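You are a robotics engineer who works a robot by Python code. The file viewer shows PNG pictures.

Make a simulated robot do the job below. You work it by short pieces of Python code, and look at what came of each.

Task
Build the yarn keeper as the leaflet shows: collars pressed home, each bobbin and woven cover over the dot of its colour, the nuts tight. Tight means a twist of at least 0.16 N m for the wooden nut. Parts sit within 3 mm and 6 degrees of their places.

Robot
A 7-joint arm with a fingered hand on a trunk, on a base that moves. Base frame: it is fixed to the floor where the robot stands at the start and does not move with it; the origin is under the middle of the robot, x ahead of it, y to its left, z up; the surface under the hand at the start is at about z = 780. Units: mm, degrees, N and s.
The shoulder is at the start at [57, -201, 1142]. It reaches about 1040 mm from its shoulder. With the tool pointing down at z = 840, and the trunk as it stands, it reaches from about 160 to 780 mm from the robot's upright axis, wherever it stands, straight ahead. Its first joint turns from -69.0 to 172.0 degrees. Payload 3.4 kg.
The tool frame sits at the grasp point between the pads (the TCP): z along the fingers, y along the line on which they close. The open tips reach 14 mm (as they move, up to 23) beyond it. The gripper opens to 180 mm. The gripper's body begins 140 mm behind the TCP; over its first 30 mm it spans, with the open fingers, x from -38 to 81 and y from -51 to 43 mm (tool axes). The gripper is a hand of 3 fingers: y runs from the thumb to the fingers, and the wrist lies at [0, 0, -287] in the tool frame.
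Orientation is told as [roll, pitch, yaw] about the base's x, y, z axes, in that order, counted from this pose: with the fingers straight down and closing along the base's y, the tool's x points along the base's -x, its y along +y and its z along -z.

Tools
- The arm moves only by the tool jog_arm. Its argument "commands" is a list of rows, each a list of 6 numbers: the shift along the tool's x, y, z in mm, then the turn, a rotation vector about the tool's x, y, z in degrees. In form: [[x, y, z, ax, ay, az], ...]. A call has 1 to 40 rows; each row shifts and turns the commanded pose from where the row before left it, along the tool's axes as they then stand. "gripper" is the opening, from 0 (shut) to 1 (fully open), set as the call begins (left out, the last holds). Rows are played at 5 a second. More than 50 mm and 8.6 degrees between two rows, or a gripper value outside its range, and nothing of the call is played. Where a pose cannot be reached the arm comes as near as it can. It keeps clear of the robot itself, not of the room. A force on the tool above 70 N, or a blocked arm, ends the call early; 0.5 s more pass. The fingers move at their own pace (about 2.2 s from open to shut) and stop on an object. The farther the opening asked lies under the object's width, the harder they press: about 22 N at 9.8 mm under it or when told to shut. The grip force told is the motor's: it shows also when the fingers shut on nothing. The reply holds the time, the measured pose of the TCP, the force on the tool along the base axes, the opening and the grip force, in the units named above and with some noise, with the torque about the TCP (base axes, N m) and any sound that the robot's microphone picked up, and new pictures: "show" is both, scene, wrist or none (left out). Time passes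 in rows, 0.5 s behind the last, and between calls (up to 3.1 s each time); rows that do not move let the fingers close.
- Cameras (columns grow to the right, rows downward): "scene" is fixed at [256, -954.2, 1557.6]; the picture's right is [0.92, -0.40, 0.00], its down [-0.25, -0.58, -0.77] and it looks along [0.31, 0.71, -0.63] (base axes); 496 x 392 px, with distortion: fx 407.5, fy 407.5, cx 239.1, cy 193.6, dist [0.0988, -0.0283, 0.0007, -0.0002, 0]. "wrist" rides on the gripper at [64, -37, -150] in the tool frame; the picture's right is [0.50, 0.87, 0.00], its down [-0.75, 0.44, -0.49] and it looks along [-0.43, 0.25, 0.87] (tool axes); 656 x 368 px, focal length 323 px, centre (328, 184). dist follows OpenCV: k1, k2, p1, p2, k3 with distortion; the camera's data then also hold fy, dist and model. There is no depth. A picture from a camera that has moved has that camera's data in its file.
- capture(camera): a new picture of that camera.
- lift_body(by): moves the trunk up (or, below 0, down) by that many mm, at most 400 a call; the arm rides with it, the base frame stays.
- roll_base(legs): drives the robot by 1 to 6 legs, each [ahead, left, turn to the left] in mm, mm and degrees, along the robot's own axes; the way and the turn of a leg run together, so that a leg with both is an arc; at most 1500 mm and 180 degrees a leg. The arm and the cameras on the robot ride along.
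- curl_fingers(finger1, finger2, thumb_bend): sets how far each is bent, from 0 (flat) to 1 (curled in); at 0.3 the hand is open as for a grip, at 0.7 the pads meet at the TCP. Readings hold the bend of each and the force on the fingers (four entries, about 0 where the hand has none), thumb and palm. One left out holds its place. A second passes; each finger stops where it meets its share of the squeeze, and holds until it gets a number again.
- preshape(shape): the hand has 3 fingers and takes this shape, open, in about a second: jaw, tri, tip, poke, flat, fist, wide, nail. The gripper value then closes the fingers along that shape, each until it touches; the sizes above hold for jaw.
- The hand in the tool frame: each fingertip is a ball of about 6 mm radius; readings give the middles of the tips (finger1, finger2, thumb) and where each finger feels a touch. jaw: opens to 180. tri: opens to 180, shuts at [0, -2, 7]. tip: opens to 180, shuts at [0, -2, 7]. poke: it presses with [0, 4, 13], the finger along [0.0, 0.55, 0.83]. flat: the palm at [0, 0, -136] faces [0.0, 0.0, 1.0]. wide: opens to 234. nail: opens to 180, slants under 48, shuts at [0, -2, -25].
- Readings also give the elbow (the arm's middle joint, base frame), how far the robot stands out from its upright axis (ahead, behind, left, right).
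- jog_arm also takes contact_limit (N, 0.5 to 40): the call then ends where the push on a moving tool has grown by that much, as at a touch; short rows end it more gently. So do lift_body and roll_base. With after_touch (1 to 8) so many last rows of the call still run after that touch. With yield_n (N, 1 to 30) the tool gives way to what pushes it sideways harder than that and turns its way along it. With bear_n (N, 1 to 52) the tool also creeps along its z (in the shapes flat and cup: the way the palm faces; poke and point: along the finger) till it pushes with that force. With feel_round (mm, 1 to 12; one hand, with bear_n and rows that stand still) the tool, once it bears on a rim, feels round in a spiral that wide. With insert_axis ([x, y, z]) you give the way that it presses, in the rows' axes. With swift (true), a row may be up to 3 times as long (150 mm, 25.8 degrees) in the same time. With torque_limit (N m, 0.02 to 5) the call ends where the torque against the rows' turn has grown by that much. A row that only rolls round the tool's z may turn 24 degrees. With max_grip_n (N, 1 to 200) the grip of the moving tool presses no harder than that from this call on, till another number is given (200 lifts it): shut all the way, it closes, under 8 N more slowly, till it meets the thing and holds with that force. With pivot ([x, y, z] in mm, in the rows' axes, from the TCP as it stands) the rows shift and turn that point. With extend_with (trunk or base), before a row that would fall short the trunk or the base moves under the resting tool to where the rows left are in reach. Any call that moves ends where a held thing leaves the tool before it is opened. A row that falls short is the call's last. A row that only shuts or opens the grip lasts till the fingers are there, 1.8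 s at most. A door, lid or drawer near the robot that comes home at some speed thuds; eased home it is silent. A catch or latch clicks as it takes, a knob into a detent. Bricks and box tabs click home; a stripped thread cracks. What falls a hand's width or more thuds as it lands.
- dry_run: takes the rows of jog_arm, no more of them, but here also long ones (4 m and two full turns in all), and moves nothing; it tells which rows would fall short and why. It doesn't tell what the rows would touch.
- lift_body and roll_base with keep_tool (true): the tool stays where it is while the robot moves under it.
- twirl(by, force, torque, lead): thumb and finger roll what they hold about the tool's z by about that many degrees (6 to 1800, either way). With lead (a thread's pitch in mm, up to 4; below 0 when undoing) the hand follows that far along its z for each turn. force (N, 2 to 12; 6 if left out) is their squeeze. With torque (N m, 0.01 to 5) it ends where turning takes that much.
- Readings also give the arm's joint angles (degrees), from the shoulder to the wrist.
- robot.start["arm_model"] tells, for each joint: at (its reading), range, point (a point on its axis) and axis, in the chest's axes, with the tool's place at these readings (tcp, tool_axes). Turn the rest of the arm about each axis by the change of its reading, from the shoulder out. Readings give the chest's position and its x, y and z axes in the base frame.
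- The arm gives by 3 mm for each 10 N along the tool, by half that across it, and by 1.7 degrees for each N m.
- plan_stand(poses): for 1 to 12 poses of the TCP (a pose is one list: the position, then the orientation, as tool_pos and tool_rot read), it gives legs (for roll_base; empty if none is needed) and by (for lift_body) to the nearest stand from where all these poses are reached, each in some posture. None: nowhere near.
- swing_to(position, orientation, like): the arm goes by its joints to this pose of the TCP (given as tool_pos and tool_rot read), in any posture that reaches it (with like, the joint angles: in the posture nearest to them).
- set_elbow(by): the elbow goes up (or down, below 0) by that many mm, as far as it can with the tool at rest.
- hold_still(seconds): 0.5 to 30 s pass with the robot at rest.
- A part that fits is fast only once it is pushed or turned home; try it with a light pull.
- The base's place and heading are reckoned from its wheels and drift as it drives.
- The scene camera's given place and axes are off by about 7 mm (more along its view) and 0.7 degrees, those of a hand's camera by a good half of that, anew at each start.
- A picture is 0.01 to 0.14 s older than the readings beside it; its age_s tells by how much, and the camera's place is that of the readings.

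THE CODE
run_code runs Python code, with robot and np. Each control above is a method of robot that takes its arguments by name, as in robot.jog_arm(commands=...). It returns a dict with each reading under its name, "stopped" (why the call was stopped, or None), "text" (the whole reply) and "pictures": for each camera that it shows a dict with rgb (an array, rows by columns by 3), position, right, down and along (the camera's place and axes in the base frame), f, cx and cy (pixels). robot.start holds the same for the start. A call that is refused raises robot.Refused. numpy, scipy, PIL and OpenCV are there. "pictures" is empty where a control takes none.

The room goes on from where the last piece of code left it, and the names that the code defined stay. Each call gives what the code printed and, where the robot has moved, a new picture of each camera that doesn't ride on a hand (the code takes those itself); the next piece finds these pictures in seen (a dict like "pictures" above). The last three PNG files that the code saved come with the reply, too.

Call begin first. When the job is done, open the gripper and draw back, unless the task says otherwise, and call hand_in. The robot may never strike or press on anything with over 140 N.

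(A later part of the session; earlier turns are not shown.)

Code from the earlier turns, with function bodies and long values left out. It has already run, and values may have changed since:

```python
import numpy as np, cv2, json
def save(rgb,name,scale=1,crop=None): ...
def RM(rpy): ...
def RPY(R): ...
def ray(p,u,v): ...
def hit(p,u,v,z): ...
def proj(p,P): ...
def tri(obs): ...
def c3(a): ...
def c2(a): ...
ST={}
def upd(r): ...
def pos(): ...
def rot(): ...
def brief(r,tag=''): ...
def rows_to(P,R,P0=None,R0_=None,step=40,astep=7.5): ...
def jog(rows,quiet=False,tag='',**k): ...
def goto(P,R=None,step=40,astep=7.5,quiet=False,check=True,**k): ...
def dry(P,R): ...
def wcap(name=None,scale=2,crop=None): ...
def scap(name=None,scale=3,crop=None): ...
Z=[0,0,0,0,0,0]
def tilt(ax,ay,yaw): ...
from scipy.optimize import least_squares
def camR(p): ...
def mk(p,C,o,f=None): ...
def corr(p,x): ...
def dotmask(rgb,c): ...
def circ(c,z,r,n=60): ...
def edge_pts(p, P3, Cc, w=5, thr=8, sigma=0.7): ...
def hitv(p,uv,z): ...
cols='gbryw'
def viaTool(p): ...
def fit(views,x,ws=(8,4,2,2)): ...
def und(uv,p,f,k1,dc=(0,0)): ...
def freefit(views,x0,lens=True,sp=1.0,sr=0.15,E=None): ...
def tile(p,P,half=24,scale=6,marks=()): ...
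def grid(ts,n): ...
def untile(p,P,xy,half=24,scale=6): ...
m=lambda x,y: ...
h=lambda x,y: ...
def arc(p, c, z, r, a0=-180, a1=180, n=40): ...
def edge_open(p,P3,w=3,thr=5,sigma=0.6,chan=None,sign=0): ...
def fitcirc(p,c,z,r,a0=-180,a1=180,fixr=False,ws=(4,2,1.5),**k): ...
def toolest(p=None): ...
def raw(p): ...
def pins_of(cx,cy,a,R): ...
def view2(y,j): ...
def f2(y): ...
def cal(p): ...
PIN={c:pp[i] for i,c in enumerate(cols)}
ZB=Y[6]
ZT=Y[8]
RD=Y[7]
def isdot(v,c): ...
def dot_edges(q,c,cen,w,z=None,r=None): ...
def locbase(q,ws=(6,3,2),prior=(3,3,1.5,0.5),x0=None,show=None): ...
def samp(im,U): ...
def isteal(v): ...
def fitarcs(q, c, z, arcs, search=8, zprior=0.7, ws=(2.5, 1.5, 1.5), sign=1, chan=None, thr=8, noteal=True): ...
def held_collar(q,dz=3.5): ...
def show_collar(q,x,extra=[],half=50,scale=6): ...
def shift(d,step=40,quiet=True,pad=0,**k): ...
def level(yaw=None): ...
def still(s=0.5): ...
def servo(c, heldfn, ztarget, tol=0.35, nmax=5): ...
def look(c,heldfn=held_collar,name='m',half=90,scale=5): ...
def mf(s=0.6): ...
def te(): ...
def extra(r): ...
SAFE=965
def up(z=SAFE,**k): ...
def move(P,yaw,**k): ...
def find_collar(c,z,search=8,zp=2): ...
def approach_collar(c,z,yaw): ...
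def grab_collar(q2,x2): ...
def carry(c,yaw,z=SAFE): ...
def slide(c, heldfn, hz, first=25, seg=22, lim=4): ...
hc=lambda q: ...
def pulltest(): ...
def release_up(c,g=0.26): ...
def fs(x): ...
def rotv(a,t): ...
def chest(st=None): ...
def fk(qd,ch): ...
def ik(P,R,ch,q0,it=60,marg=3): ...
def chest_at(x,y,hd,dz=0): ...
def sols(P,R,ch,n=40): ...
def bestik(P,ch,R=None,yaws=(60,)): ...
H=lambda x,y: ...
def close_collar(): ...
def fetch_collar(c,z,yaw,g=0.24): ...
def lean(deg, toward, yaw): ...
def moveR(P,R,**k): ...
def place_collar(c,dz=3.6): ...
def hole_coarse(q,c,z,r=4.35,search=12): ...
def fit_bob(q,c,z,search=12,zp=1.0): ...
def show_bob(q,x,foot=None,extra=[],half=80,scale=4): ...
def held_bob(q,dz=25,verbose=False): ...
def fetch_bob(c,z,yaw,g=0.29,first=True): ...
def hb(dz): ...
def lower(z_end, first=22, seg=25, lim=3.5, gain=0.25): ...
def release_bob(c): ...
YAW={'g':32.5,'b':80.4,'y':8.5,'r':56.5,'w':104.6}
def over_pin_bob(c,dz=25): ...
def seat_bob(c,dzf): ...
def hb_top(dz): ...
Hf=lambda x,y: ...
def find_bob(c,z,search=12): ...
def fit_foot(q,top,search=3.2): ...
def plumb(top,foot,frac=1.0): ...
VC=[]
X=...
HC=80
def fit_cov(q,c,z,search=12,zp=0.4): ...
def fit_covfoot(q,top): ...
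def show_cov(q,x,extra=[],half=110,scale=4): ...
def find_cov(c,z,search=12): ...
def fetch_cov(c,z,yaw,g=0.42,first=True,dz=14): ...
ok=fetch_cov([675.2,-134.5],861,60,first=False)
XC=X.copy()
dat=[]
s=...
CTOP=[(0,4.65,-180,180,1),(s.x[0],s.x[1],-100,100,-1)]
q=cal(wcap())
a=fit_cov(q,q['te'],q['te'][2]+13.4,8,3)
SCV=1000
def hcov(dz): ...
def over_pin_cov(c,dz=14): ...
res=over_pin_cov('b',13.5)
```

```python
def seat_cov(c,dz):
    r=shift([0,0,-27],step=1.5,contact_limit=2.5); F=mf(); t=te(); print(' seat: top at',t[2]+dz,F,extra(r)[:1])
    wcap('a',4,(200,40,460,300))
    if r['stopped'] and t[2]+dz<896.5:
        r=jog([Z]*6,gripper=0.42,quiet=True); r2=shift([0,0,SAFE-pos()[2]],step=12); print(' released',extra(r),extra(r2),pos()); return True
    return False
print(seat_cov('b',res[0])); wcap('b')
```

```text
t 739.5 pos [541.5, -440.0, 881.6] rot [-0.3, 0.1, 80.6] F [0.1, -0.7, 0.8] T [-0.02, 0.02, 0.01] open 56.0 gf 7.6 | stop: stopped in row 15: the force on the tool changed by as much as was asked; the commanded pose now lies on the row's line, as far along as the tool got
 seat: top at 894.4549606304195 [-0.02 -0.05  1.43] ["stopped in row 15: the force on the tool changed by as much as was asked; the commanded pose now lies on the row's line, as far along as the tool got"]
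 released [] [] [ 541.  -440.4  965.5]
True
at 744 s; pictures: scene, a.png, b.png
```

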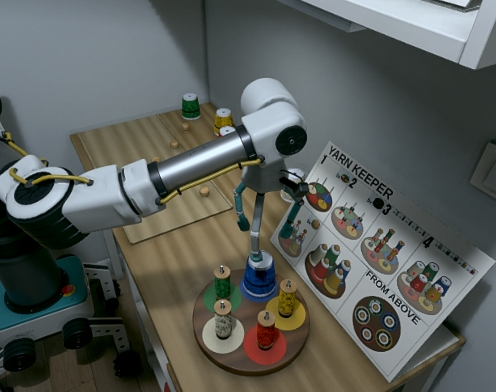

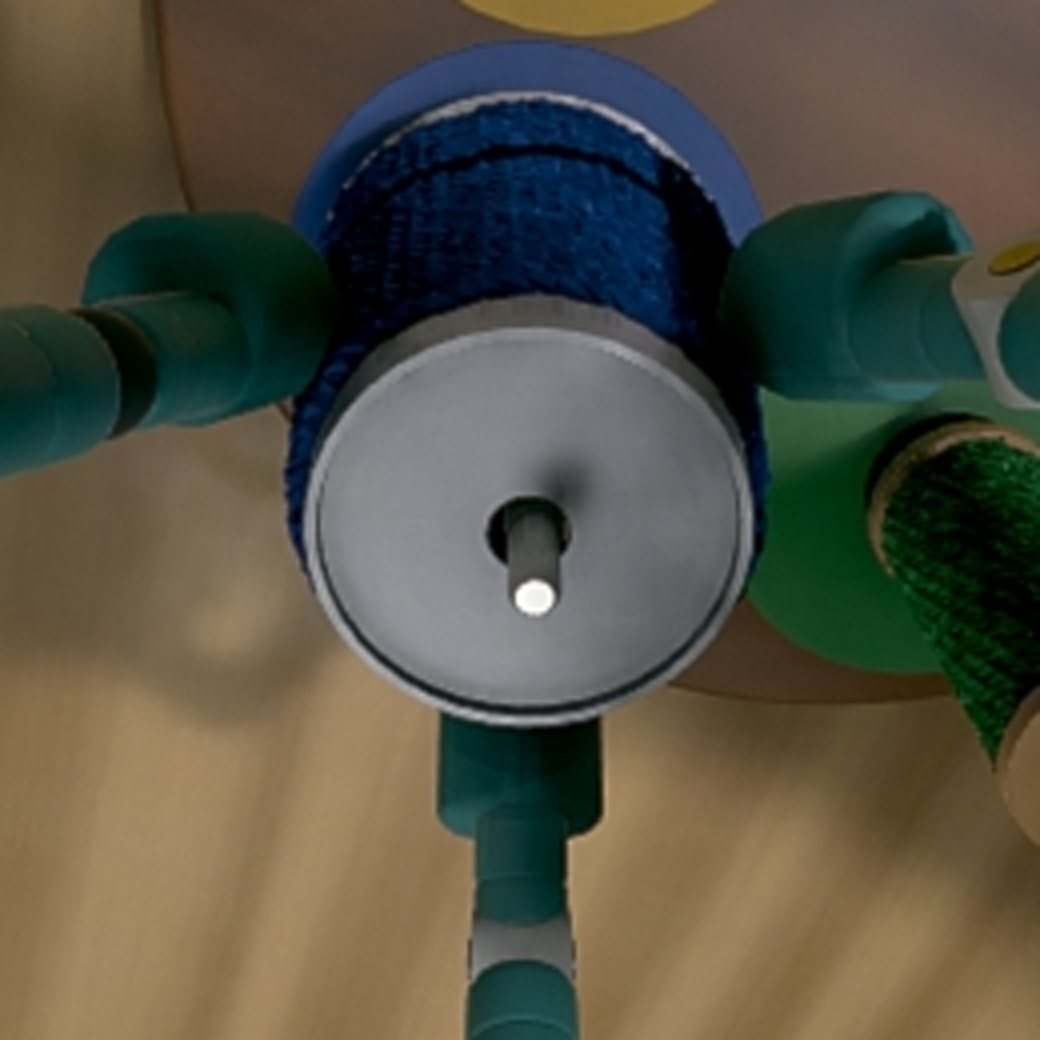

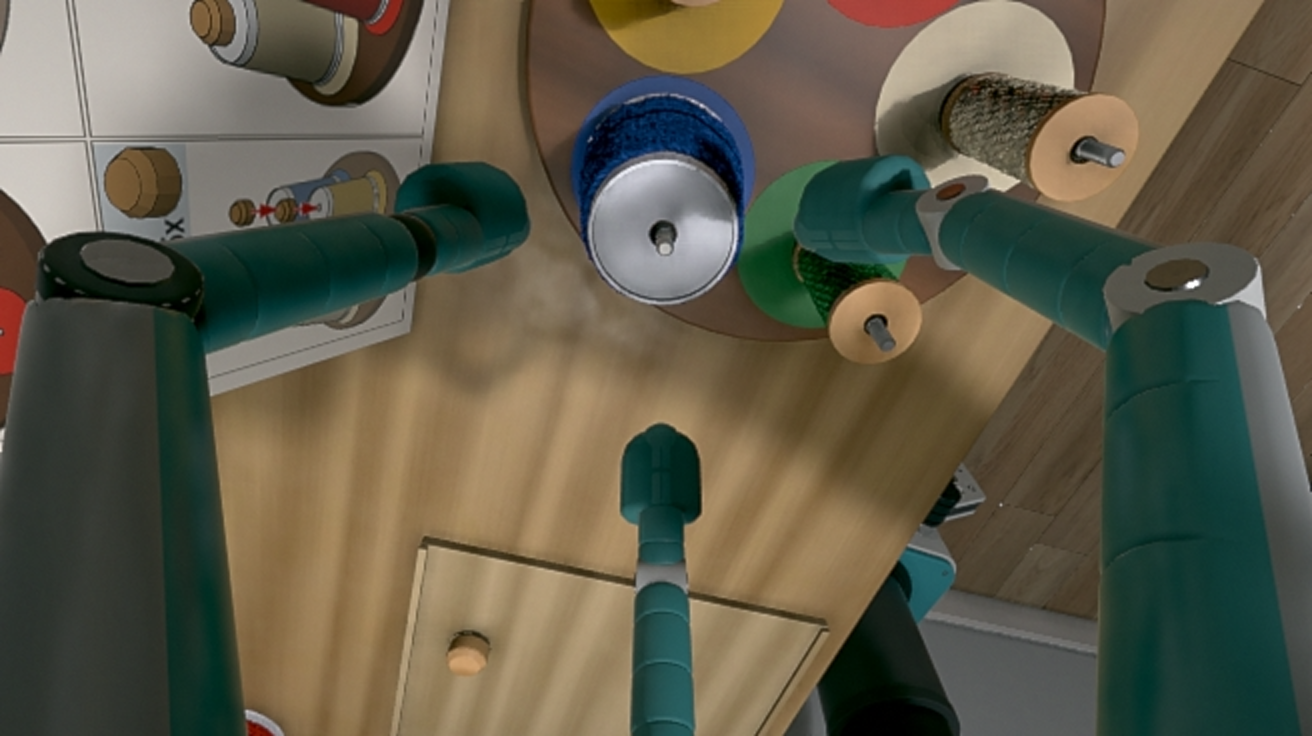

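```python
move([580,-200,SAFE],45)
ok=fetch_cov([706.5,135],861,34.5); print(ok,ST['joint angles'],ST['stands out'])
if ok:
    up(SCV,step=25); move([600,50,SCV],45,step=30); res=over_pin_cov('r',14); print(res)
```

```text
cover (array([707.86, 134.8 , 861.62]), np.float64(0.07), [90, 50]) te [707.5  133.84 910.92]
 cover (array([707.04, 135.19, 861.62]), np.float64(0.11), [90, 50]) te [706.3  134.46 885.28]
 cover (array([707.61, 134.66, 860.71]), np.float64(0.15), [87, 50]) te [708.11 134.2  845.37]
[6.2, 6.2, 0.0, 0.1, 6.6, 0.0] [707.69 135.21 846.12] 56.6 []
 held [-0.23 -0.59 15.57] (np.float64(0.13), [77, 50]) [-0.14  0.18 -0.19] 56.6 [6.1, 6.2, 0.0, 0.0, 6.6, 0.0] []
True [95.5, 11.5, -80.4, 49.4, -97.8, 95.9, 92.7] [797.0, 264.0, 252.0, 329.0]
[109.8, 75.5, -77.0, 47.7, -105.8, 110.2, 2.8] 56.5
 held [ 0.42  0.08 14.77] (np.float64(0.13), [65, 49]) foot-top [ -0.1   -0.66 -80.  ] (np.float64(0.03), [15]) base [-1.84 -0.21 -0.03 -0.14] {'g': 20, 'b': 12, 'r': 53, 'y': 3, 'w': 12} 0.14
 servo [-0.46  0.13 -5.58] | base [-2.36 -0.31 -0.68 -0.2 ] 80 0.11 | held [ 0.34 -0.18 15.  ] (np.float64(0.11), [90, 49]) te [ 488.39 -569.67  903.29] 56.5
 servo [ 0.04 -0.04 -0.66] | base [-1.88 -0.36  1.11 -0.17] 80 0.11 | held [ 0.31 -0.23 15.06] (np.float64(0.11), [90, 49]) te [ 488.44 -569.49  900.11] 56.5
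(np.float64(15.060220206646818), array([ 0.04, -0.04, -0.66]))
at 778 s; pictures: scene, m.png, g.png
```

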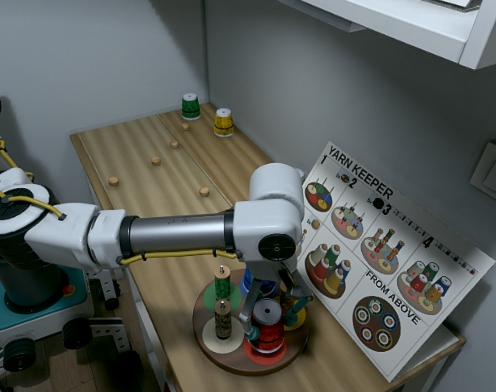

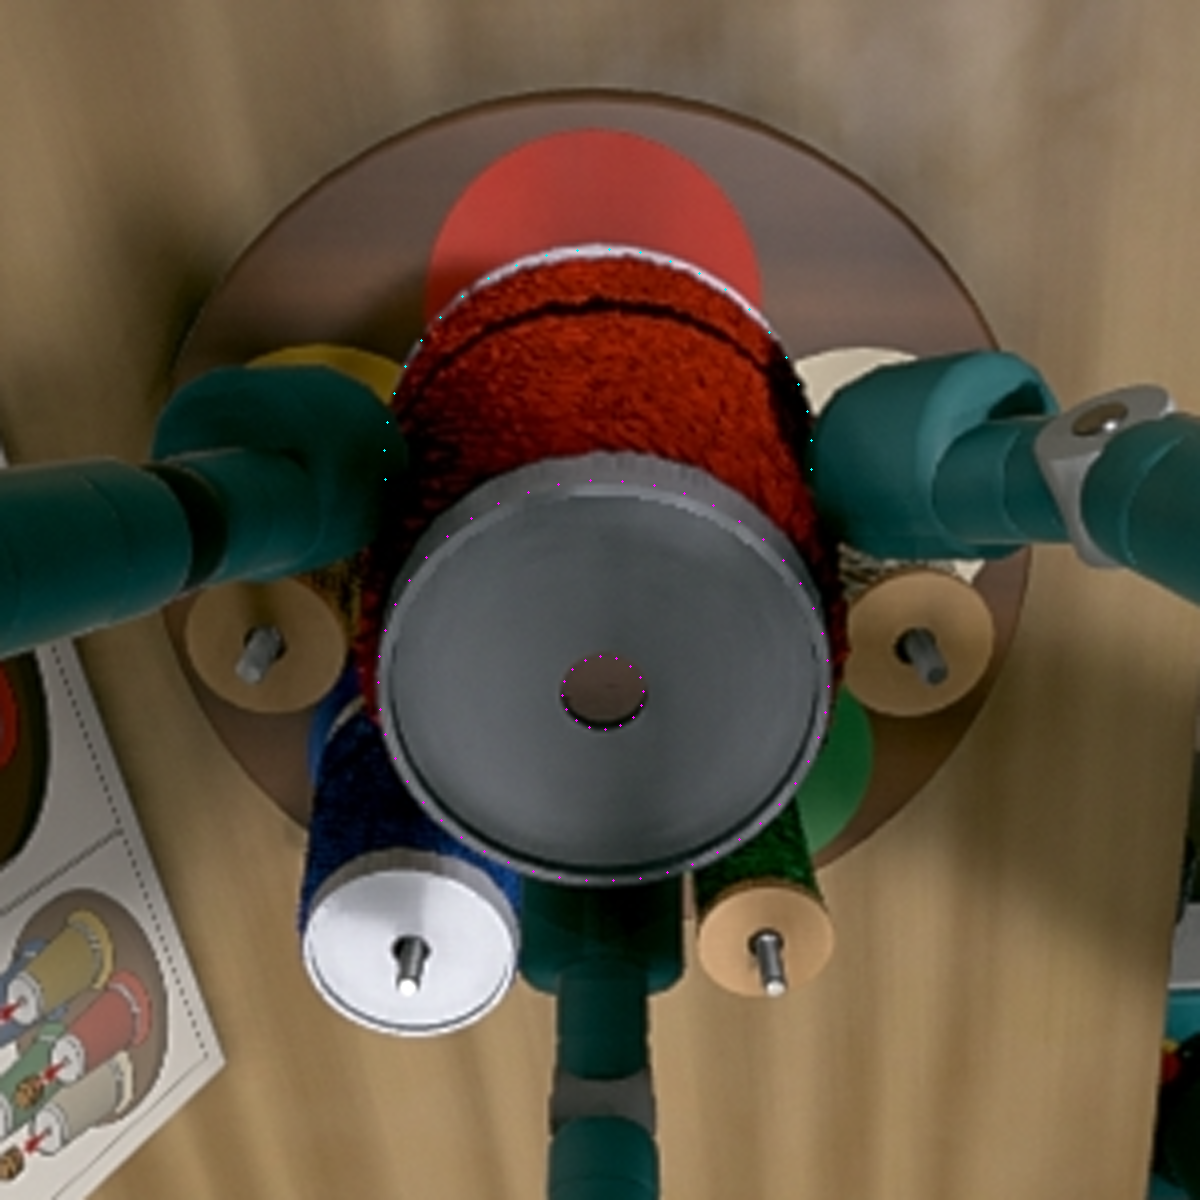

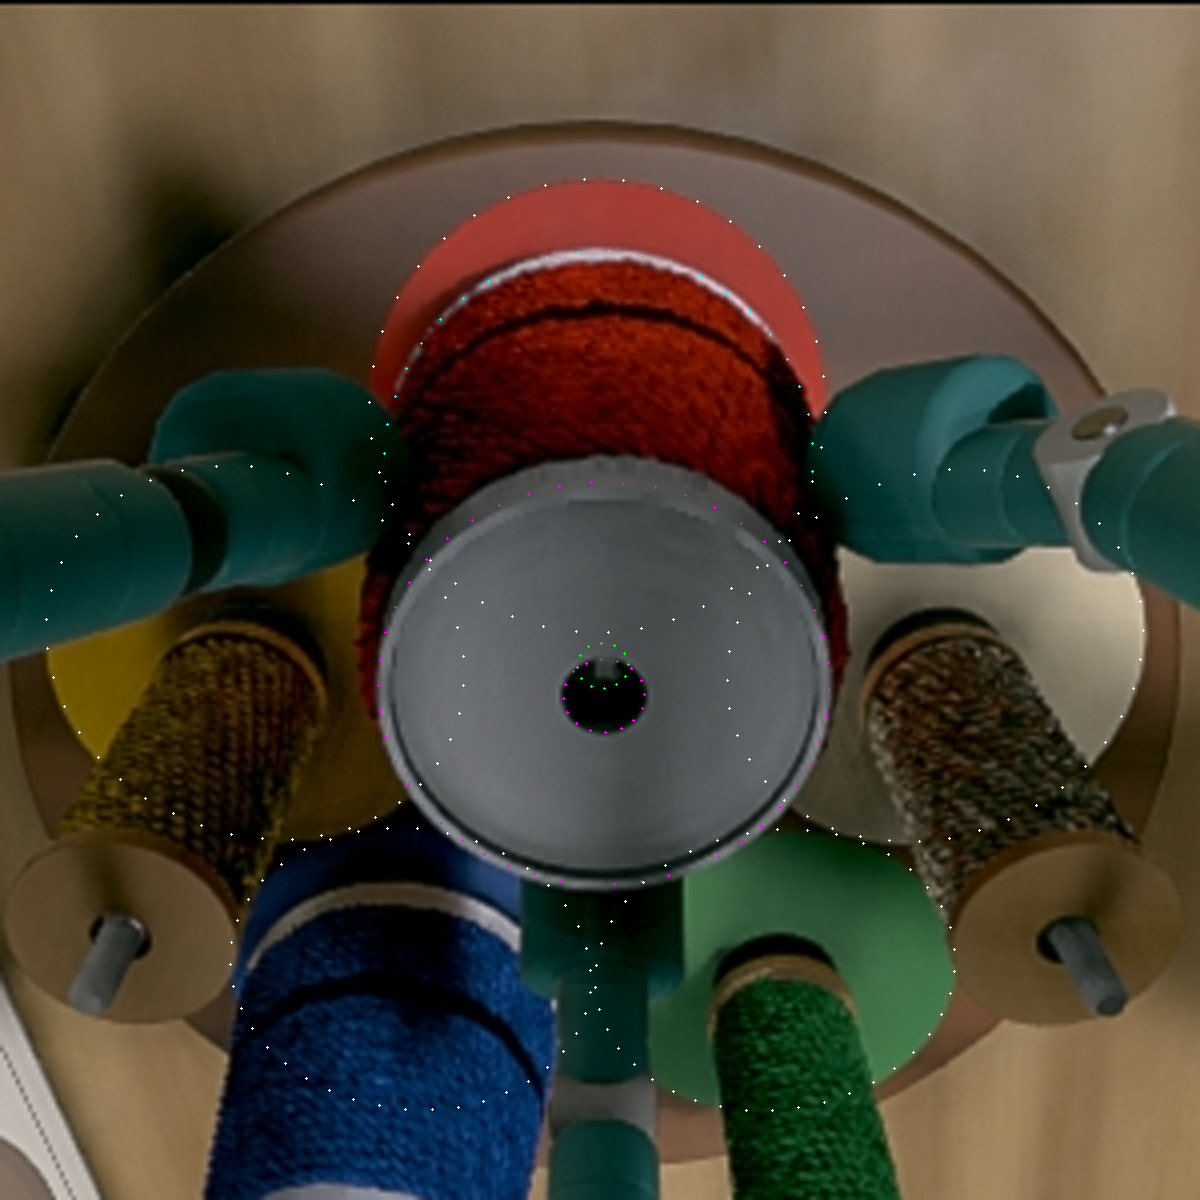

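```python
print(seat_cov('r',res[0]))
move([560,-200,SAFE],45); move([600,100,SAFE],40)
Ry=lean(15,4.5,34.5); Rg=lean(15,45,20); Rw=lean(18,4.5,34.5)
for k,P,R in [('y',[748,259,847],Ry),('g',[677,424,847],Rg),('w',[792,-162,847],Rw)]: print(k,dry(P,R))
```

```text
t 781.2 pos [487.7, -570.2, 879.3] rot [-0.1, 0.3, 56.5] F [0.2, 0.2, 0.2] T [0.0, -0.06, 0.01] open 56.5 gf 8.1 | stop: stopped in row 16: the force on the tool changed by as much as was asked; the commanded pose now lies on the row's line, as far along as the tool got
 seat: top at 894.7140427887091 [-0.17 -0.05  0.24] ["stopped in row 16: the force on the tool changed by as much as was asked; the commanded pose now lies on the row's line, as far along as the tool got"]
 released [] [] [ 487.8 -570.4  964.9]
True
y every row is in reach
fingertips at the last pose, as now bent (base frame): [[707.0, 256.0, 828.0], [767.0, 299.0, 845.0], [773.0, 224.0, 845.0]]
g every row is in reach
fingertips at the last pose, as now bent (base frame): [[634.0, 434.0, 833.0], [704.0, 458.0, 850.0], [692.0, 386.0, 834.0]]
w every row is in reach
fingertips at the last pose, as now bent (base frame): [[753.0, -164.0, 827.0], [813.0, -121.0, 847.0], [818.0, -196.0, 847.0]]
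at 791 s; pictures: scene, a.png
```

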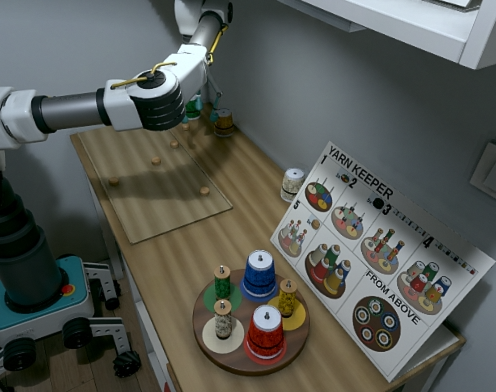

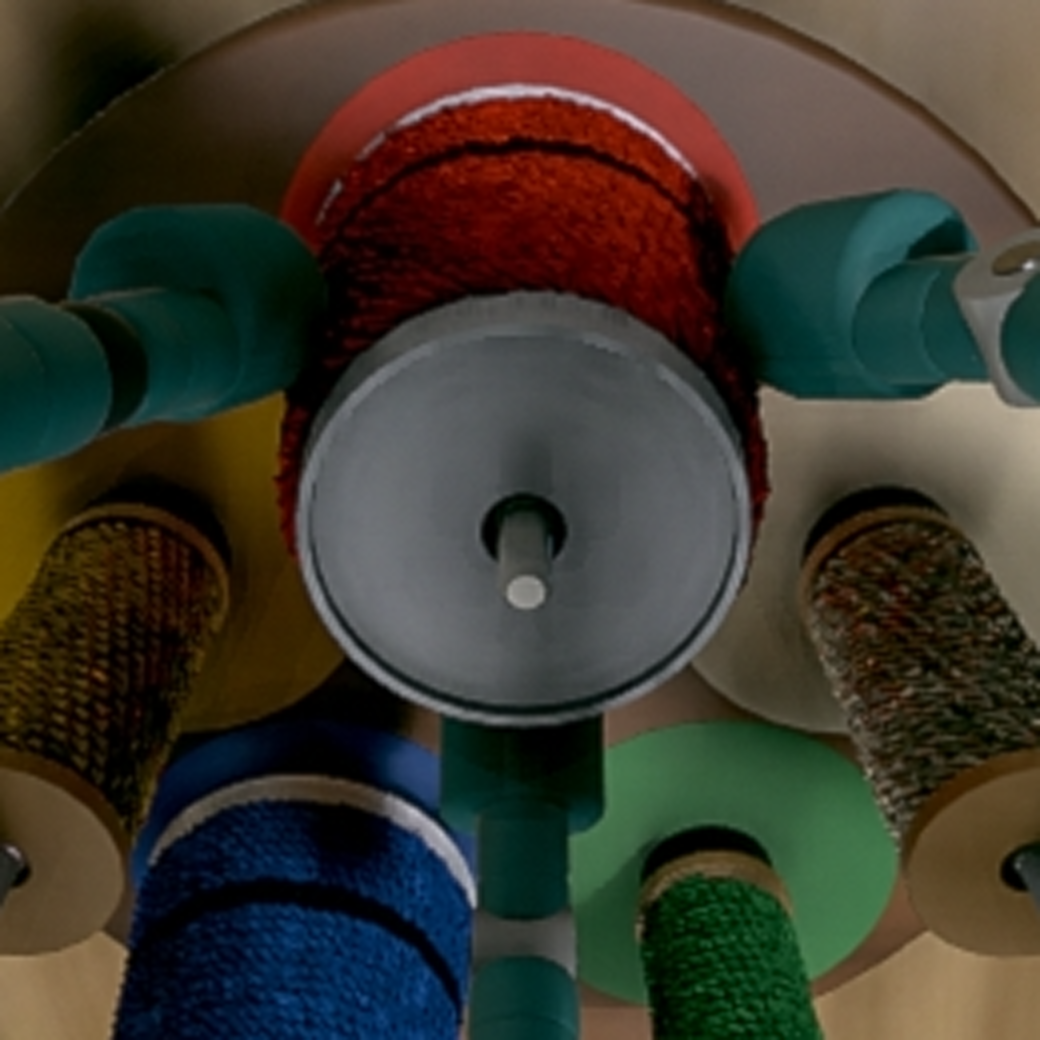

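```python
def lean_approach(c,R,g=0.41,z=861):
    zt=R[:,2]; back=np.array([-zt[0],-zt[1],0]); back/=np.linalg.norm(back)
    P=np.array([*c,z+45])-7*zt
    moveR(P+back*60+[0,0,25],R,gripper=g,step=30); r=moveR(P+back*10,R,step=12,contact_limit=4)
    q1,x1=find_cov(c,z); P=np.array([*x1[:2],z+24])-7*zt
    r=shift(P-q1['te'],step=8,contact_limit=3); q2,x2=find_cov(x1,z,4)
    print(ST['stands out'],ST['joint angles'],extra(r)); save(grid([show_cov(q1,x1,scale=3),show_cov(q2,x2,scale=3)],2),'m.png'); wcap('a')
    return q2,x2
q2,x2=lean_approach([748,259],Ry)
```

```text
cover (array([745.04, 257.75, 861.49]), np.float64(0.06), [79, 50]) te [735.49 257.31 913.45]
 cover (array([744.75, 258.09, 861.29]), np.float64(0.1), [83, 50]) te [743.83 257.96 892.1 ]
[779.0, 264.0, 252.0, 262.0] [99.4, -0.2, -85.8, 45.6, -101.5, 83.3, 101.3] []
at 798 s; pictures: scene, m.png, a.png
```

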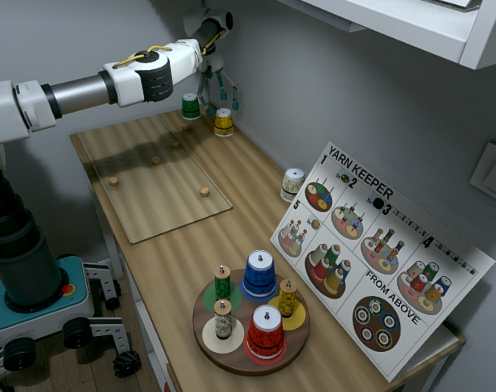

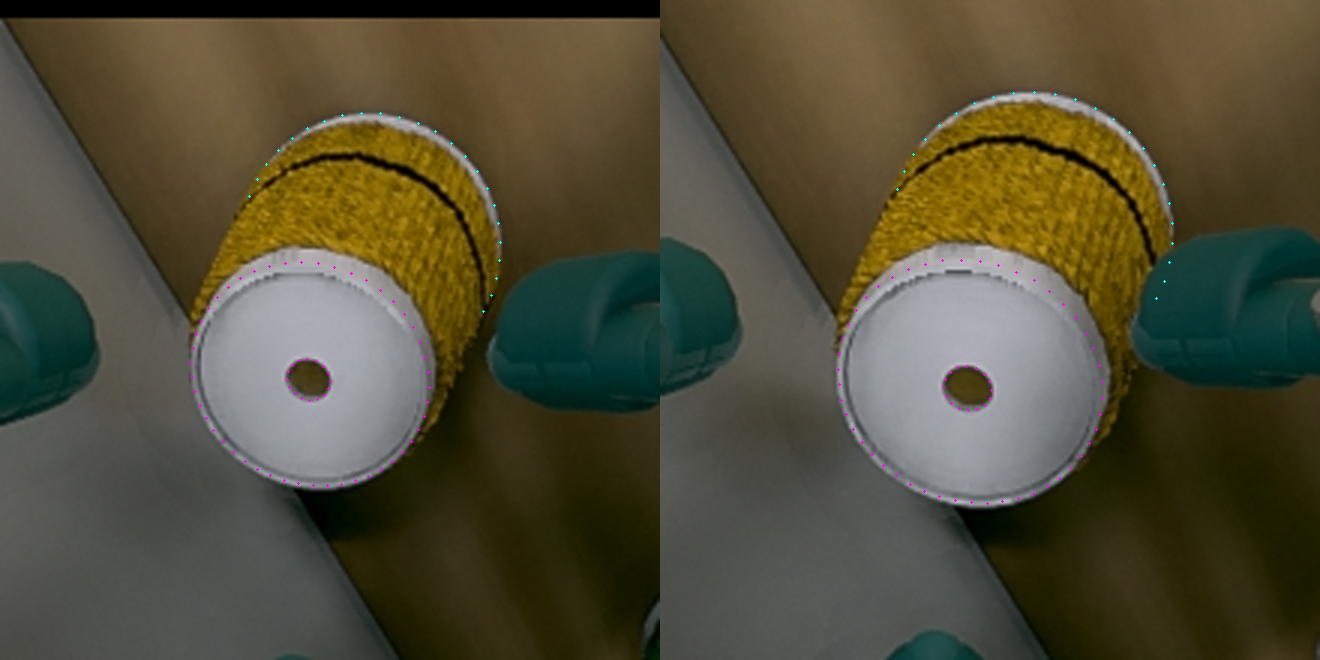

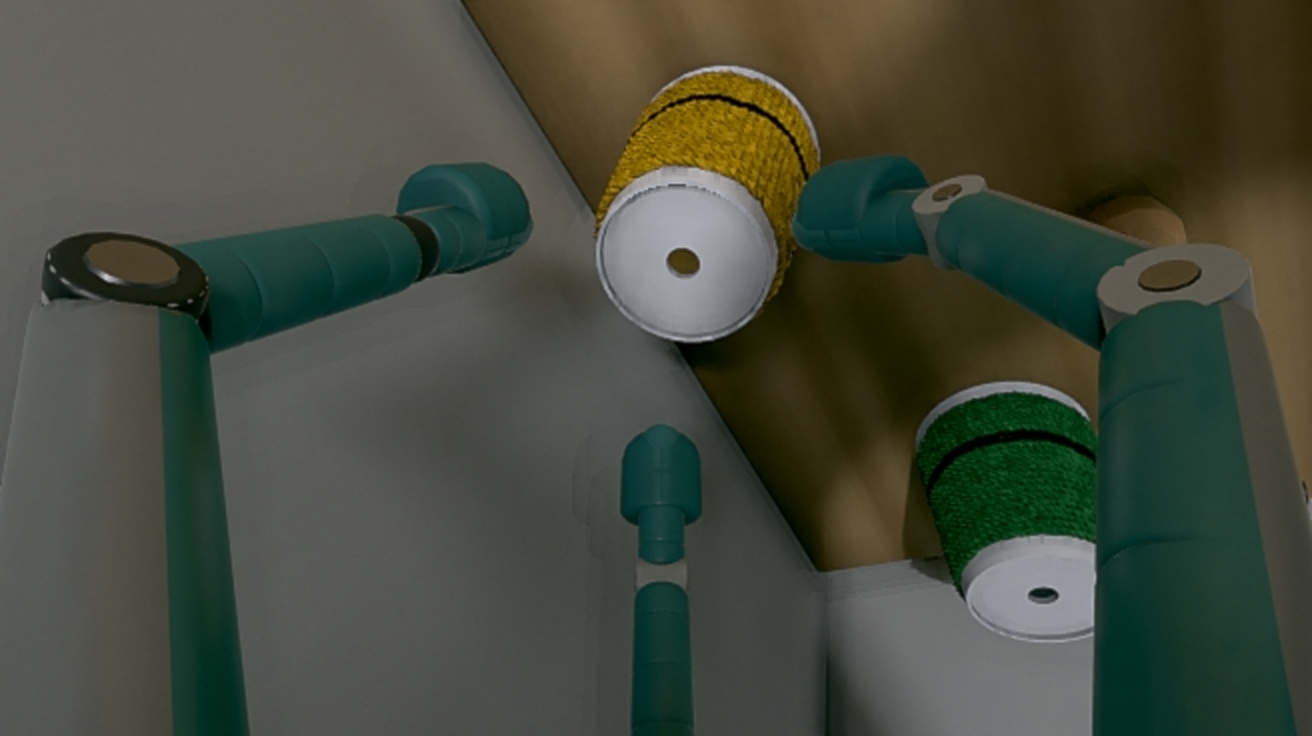

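```python
def lean_grab(q2,x2,R,z=861):
    P=np.array([*x2[:2],z-21])-7*R[:,2]
    shift([*(P[:2]-q2['te'][:2]),0]); r=shift([0,0,P[2]-te()[2]],step=4,contact_limit=2.5)
    if r['stopped']: return None
    q3,x3=find_cov(x2,z,4)
    if np.linalg.norm(x3[:2]-x2[:2])>3: print('moved?'); return None
    P=np.array([*x3[:2],z-21])-7*R[:,2]; shift([*(P[:2]-q3['te'][:2]),0]); t=te()
    r=jog([Z]*8,gripper=0,max_grip_n=8,quiet=True); print(ST['finger forces'],t,ST['opening'],extra(r))
    r=shift(np.array([-R[0,2],-R[1,2],1])*12,step=4); F=mf()
    q=cal(wcap()); a=fit_cov(q,q['te'],q['te'][2]+z-t[2],8,0.7); ft=fit_covfoot(q,a[0]); print(' held',a[0]-q['te'],a[1:],'foot-top',ft[0]-a[0],ft[1:],F,ST['opening'],extra(r)); save(show_cov(q,a[0]),'g.png')
    return t[2]
zg=lean_grab(q2,x2,Ry)
```

```text
cover (array([745.1 , 258.22, 860.72]), np.float64(0.16), [88, 50]) te [743.19 259.14 845.49]
[6.7, 6.9, 0.0, 0.0, 7.0, 0.0] [743.24 259.04 845.54] 57.0 []
 held [ 2.73  0.26 15.82] (np.float64(0.18), [85, 50]) foot-top [  1.45   0.39 -80.  ] (np.float64(0.02), [15]) [-0.13 -0.05 -0.1 ] 56.8 []
at 807 s; pictures: scene, g.png
```

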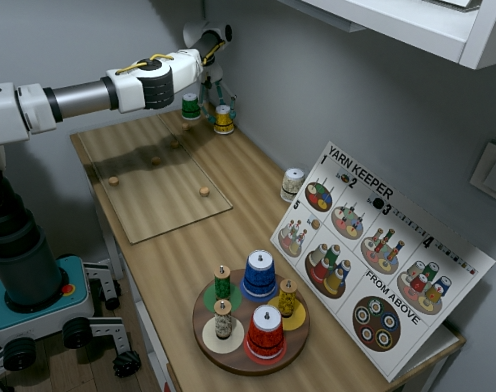

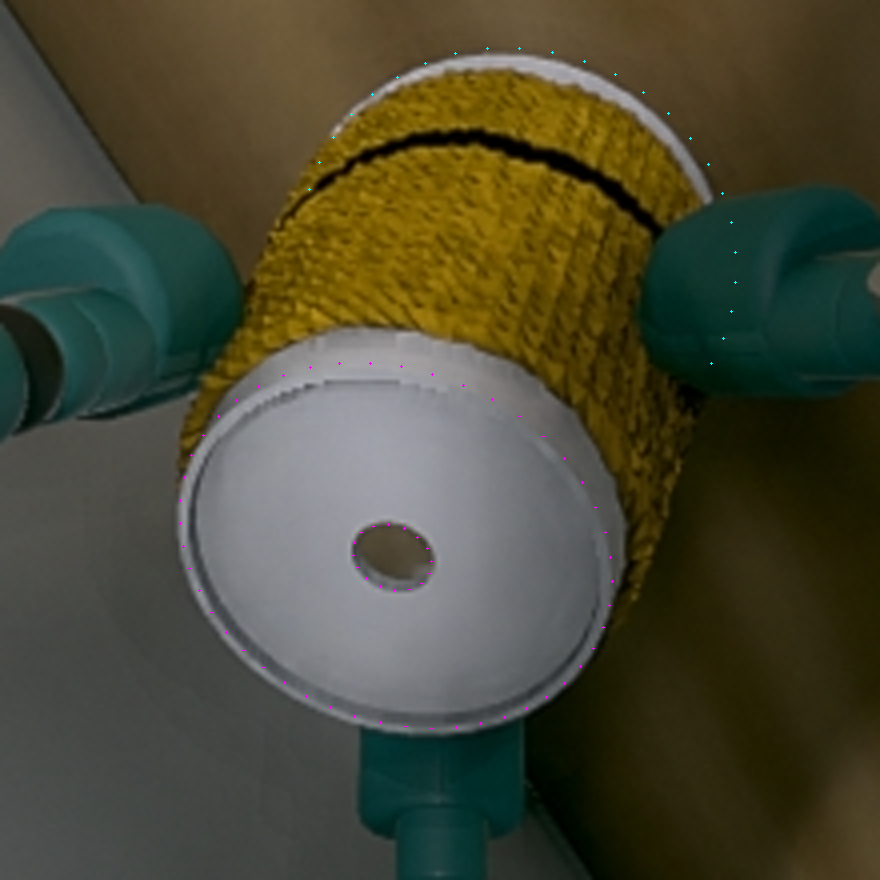

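```python
def setdown(c,zg,R):
    t=te(); shift([-15,0,15],step=10); t=te(); shift([c[0]-t[0],c[1]-t[1],0],step=15,contact_limit=4)
    t=te(); shift([0,0,zg+6-t[2]],step=5,contact_limit=2.5); r=shift([0,0,-11],step=1,contact_limit=2); t=te(); print(' down',t,zg,extra(r)[:1])
    if not r['stopped']: return None
    r=jog([Z]*6,gripper=0.42,quiet=True); print(extra(r)); shift([0,0,65],step=10)
    q,x=find_cov(t[:2]+7*R[:2,2],861,8); return x
xc=setdown([685,130],zg,Ry)
if xc is not None:
    ok=fetch_cov(xc[:2],861,34.5,first=False); print(ok)
    if ok:
        up(SCV,step=25); move([600,50,SCV],35,step=30); res=over_pin_cov('y',14); print(res)
```

```text
t 817.3 pos [684.8, 130.0, 845.5] rot [-7.7, -12.8, 35.5] F [0.7, -0.6, 1.4] T [-0.04, -0.02, 0.02] open 56.9 gf 7.9 | stop: stopped in row 9: the force on the tool changed by as much as was asked; the commanded pose now lies on the row's line, as far along as the tool got
 down [684.59 129.48 846.18] 845.5415506800937 ["stopped in row 9: the force on the tool changed by as much as was asked; the commanded pose now lies on the row's line, as far along as the tool got"]
[]
 cover (array([687.82, 128.74, 862.42]), np.float64(0.16), [90, 50]) te [683.82 128.57 911.72]
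 cover (array([688.86, 130.92, 861.08]), np.float64(0.06), [83, 50]) te [689.96 130.73 909.98]
 cover (array([688.77, 129.85, 861.71]), np.float64(0.08), [90, 50]) te [688.34 130.11 885.15]
 cover (array([688.46, 129.83, 861.  ]), np.float64(0.15), [85, 50]) te [687.65 129.79 847.22]
[7.0, 6.8, 0.0, 0.0, 7.2, 0.0] [688.45 130.86 847.27] 55.6 []
 held [-0.5   0.53 14.41] (np.float64(0.19), [83, 50]) [-0.35 -0.35  0.16] 55.6 [7.0, 6.7, 0.0, 0.0, 7.2, 0.0] []
True
[113.1, 65.4, -85.4, 40.4, -100.7, 106.9, 55.1] 56.8
 held [ 0.28  0.86 14.05] (np.float64(0.14), [86, 44]) foot-top [ -0.26  -1.28 -80.  ] (np.float64(0.05), [15]) base [-2.46 -0.13  0.8  -0.13] {'g': 50, 'b': 21, 'r': 24, 'y': 45, 'w': 9} 0.13
 servo [-0.51  0.15 -5.37] | base [-0.99 -0.69  0.89 -0.21] 100 0.1 | held [ 0.47  0.82 14.02] (np.float64(0.1), [90, 49]) te [ 562.87 -524.59  905.64] 56.9
 servo [0.73 0.41 0.23] | base [-0.97 -0.23  0.56 -0.15] 93 0.12 | held [ 0.46  0.83 13.98] (np.float64(0.09), [90, 44]) te [ 561.69 -524.32  899.75] 56.9
 servo [-0.75 -0.29  0.01] | base [-2.16 -0.3   0.62 -0.19] 100 0.09 | held [ 0.48  0.83 14.  ] (np.float64(0.09), [90, 48]) te [ 561.95 -523.74  900.01] 56.9
 servo [-0.64 -0.23  0.09] | base [-2.16 -0.33  0.61 -0.17] 100 0.12 | held [ 0.47  0.82 14.01] (np.float64(0.09), [90, 48]) te [ 561.85 -523.8   899.91] 56.9
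 servo [ 0.82 -0.02 -0.22] | base [-2.08 -0.32  0.03 -0.17] 95 0.1 | held [ 0.47  0.83 13.97] (np.float64(0.09), [90, 44]) te [ 560.48 -524.02  899.68] 56.9
(np.float64(13.97031967374312), array([ 0.82, -0.02, -0.22]))
at 853 s; pictures: scene, m.png, g.png
```

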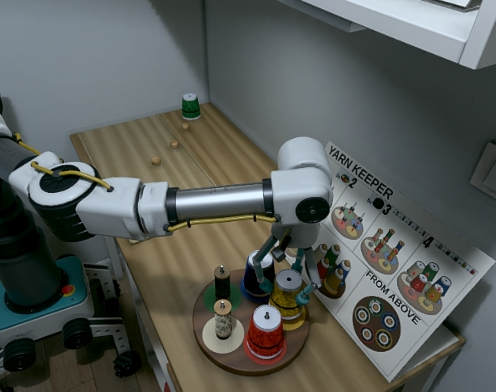

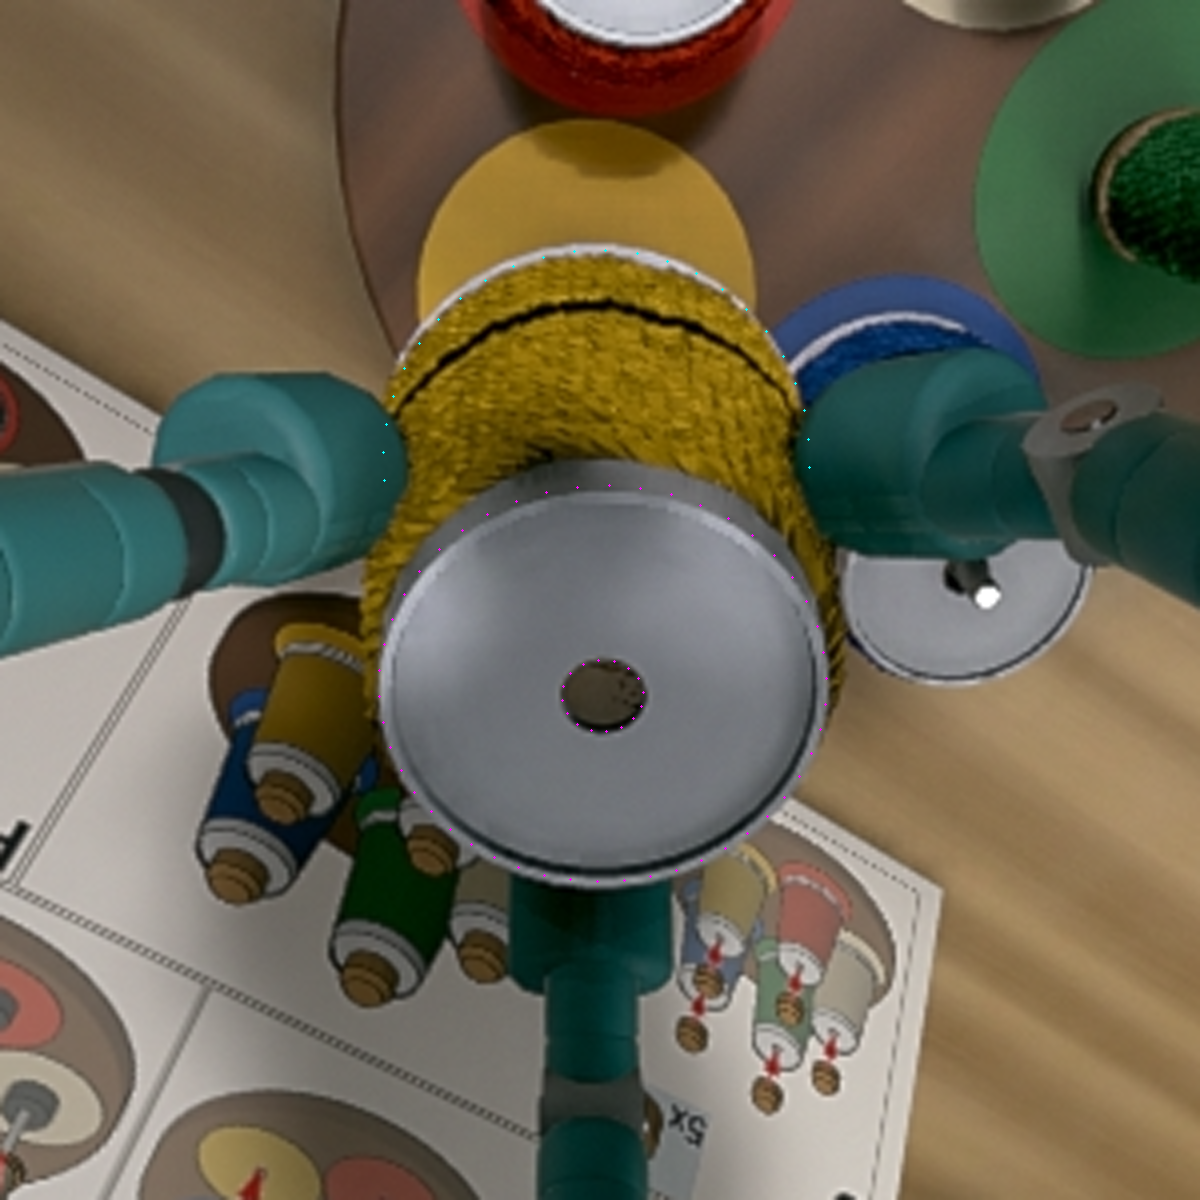

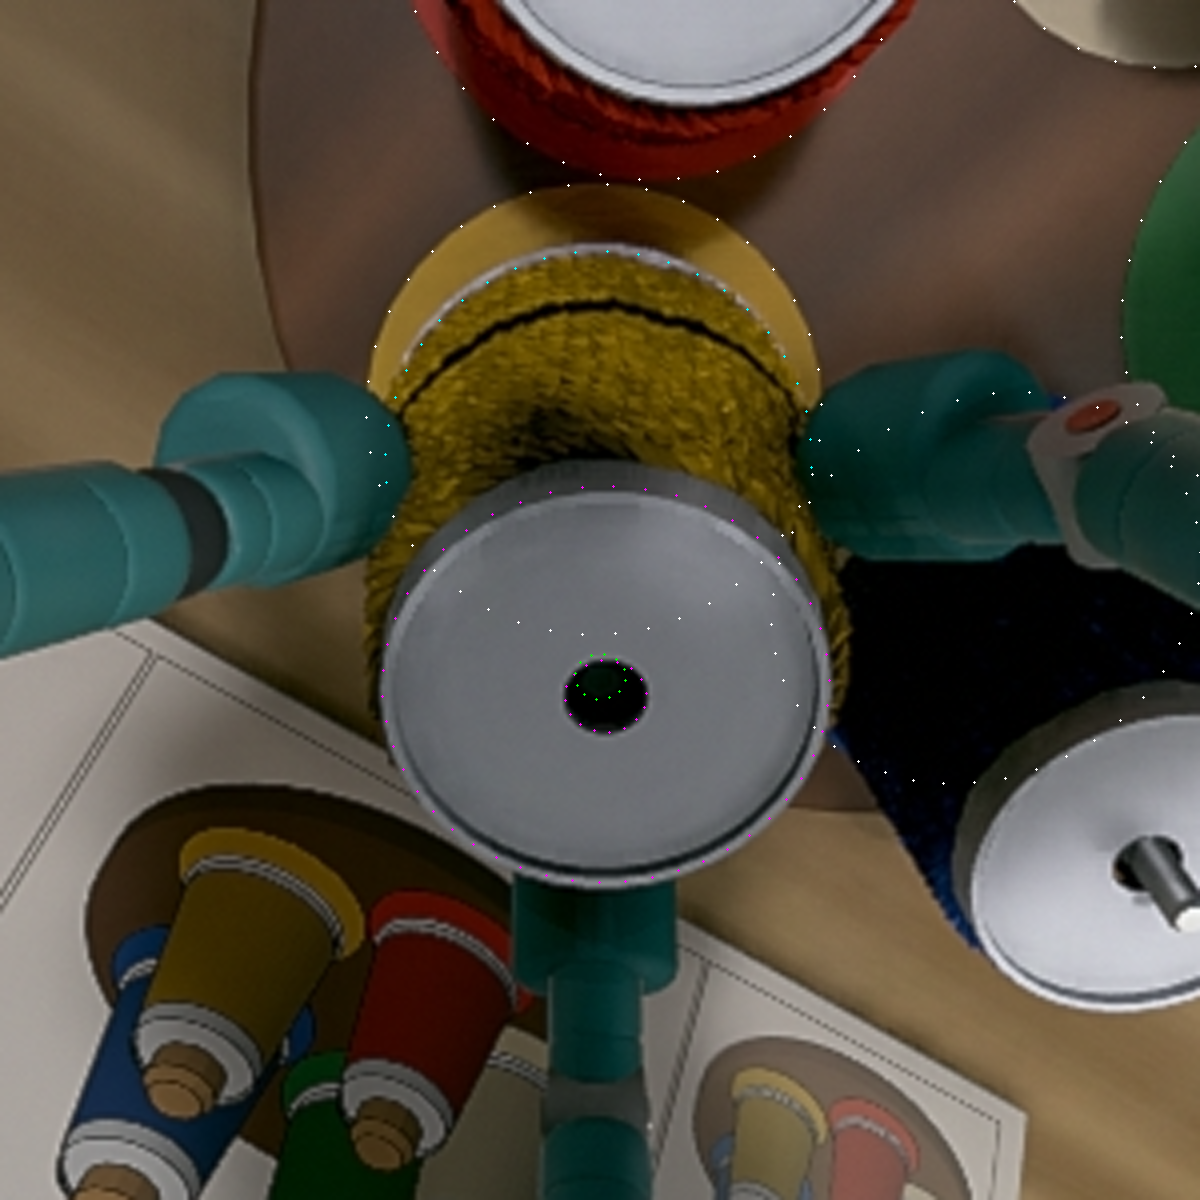

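```python
shift([0.4,0,0]); ok=seat_cov('y',res[0]); print(ok)
if ok:
    move([560,-200,SAFE],35); move([560,250,SAFE],25)
    q2,x2=lean_approach([675,422],Rg)
```

```text
t 857.5 pos [561.7, -523.5, 880.6] rot [0.2, 0.0, 8.9] F [0.5, -0.5, 1.7] T [0.01, 0.02, -0.02] open 56.1 gf 8.3 | stop: stopped in row 16: the force on the tool changed by as much as was asked; the commanded pose now lies on the row's line, as far along as the tool got
 seat: top at 894.9054207203507 [ 0.38 -0.42  0.55] ["stopped in row 16: the force on the tool changed by as much as was asked; the commanded pose now lies on the row's line, as far along as the tool got"]
 released [] [] [ 561.8 -525.1  964.7]
True
 cover (array([675.01, 421.44, 862.07]), np.float64(0.1), [90, 36]) te [665.14 411.61 911.83]
 cover (array([674.81, 422.63, 861.07]), np.float64(0.12), [90, 41]) te [674.   420.64 892.33]
[724.0, 264.0, 330.0, 273.0] [99.1, -14.5, -85.7, 36.9, -93.9, 78.7, 121.4] []
at 875 s; pictures: scene, m.png, a.png
```

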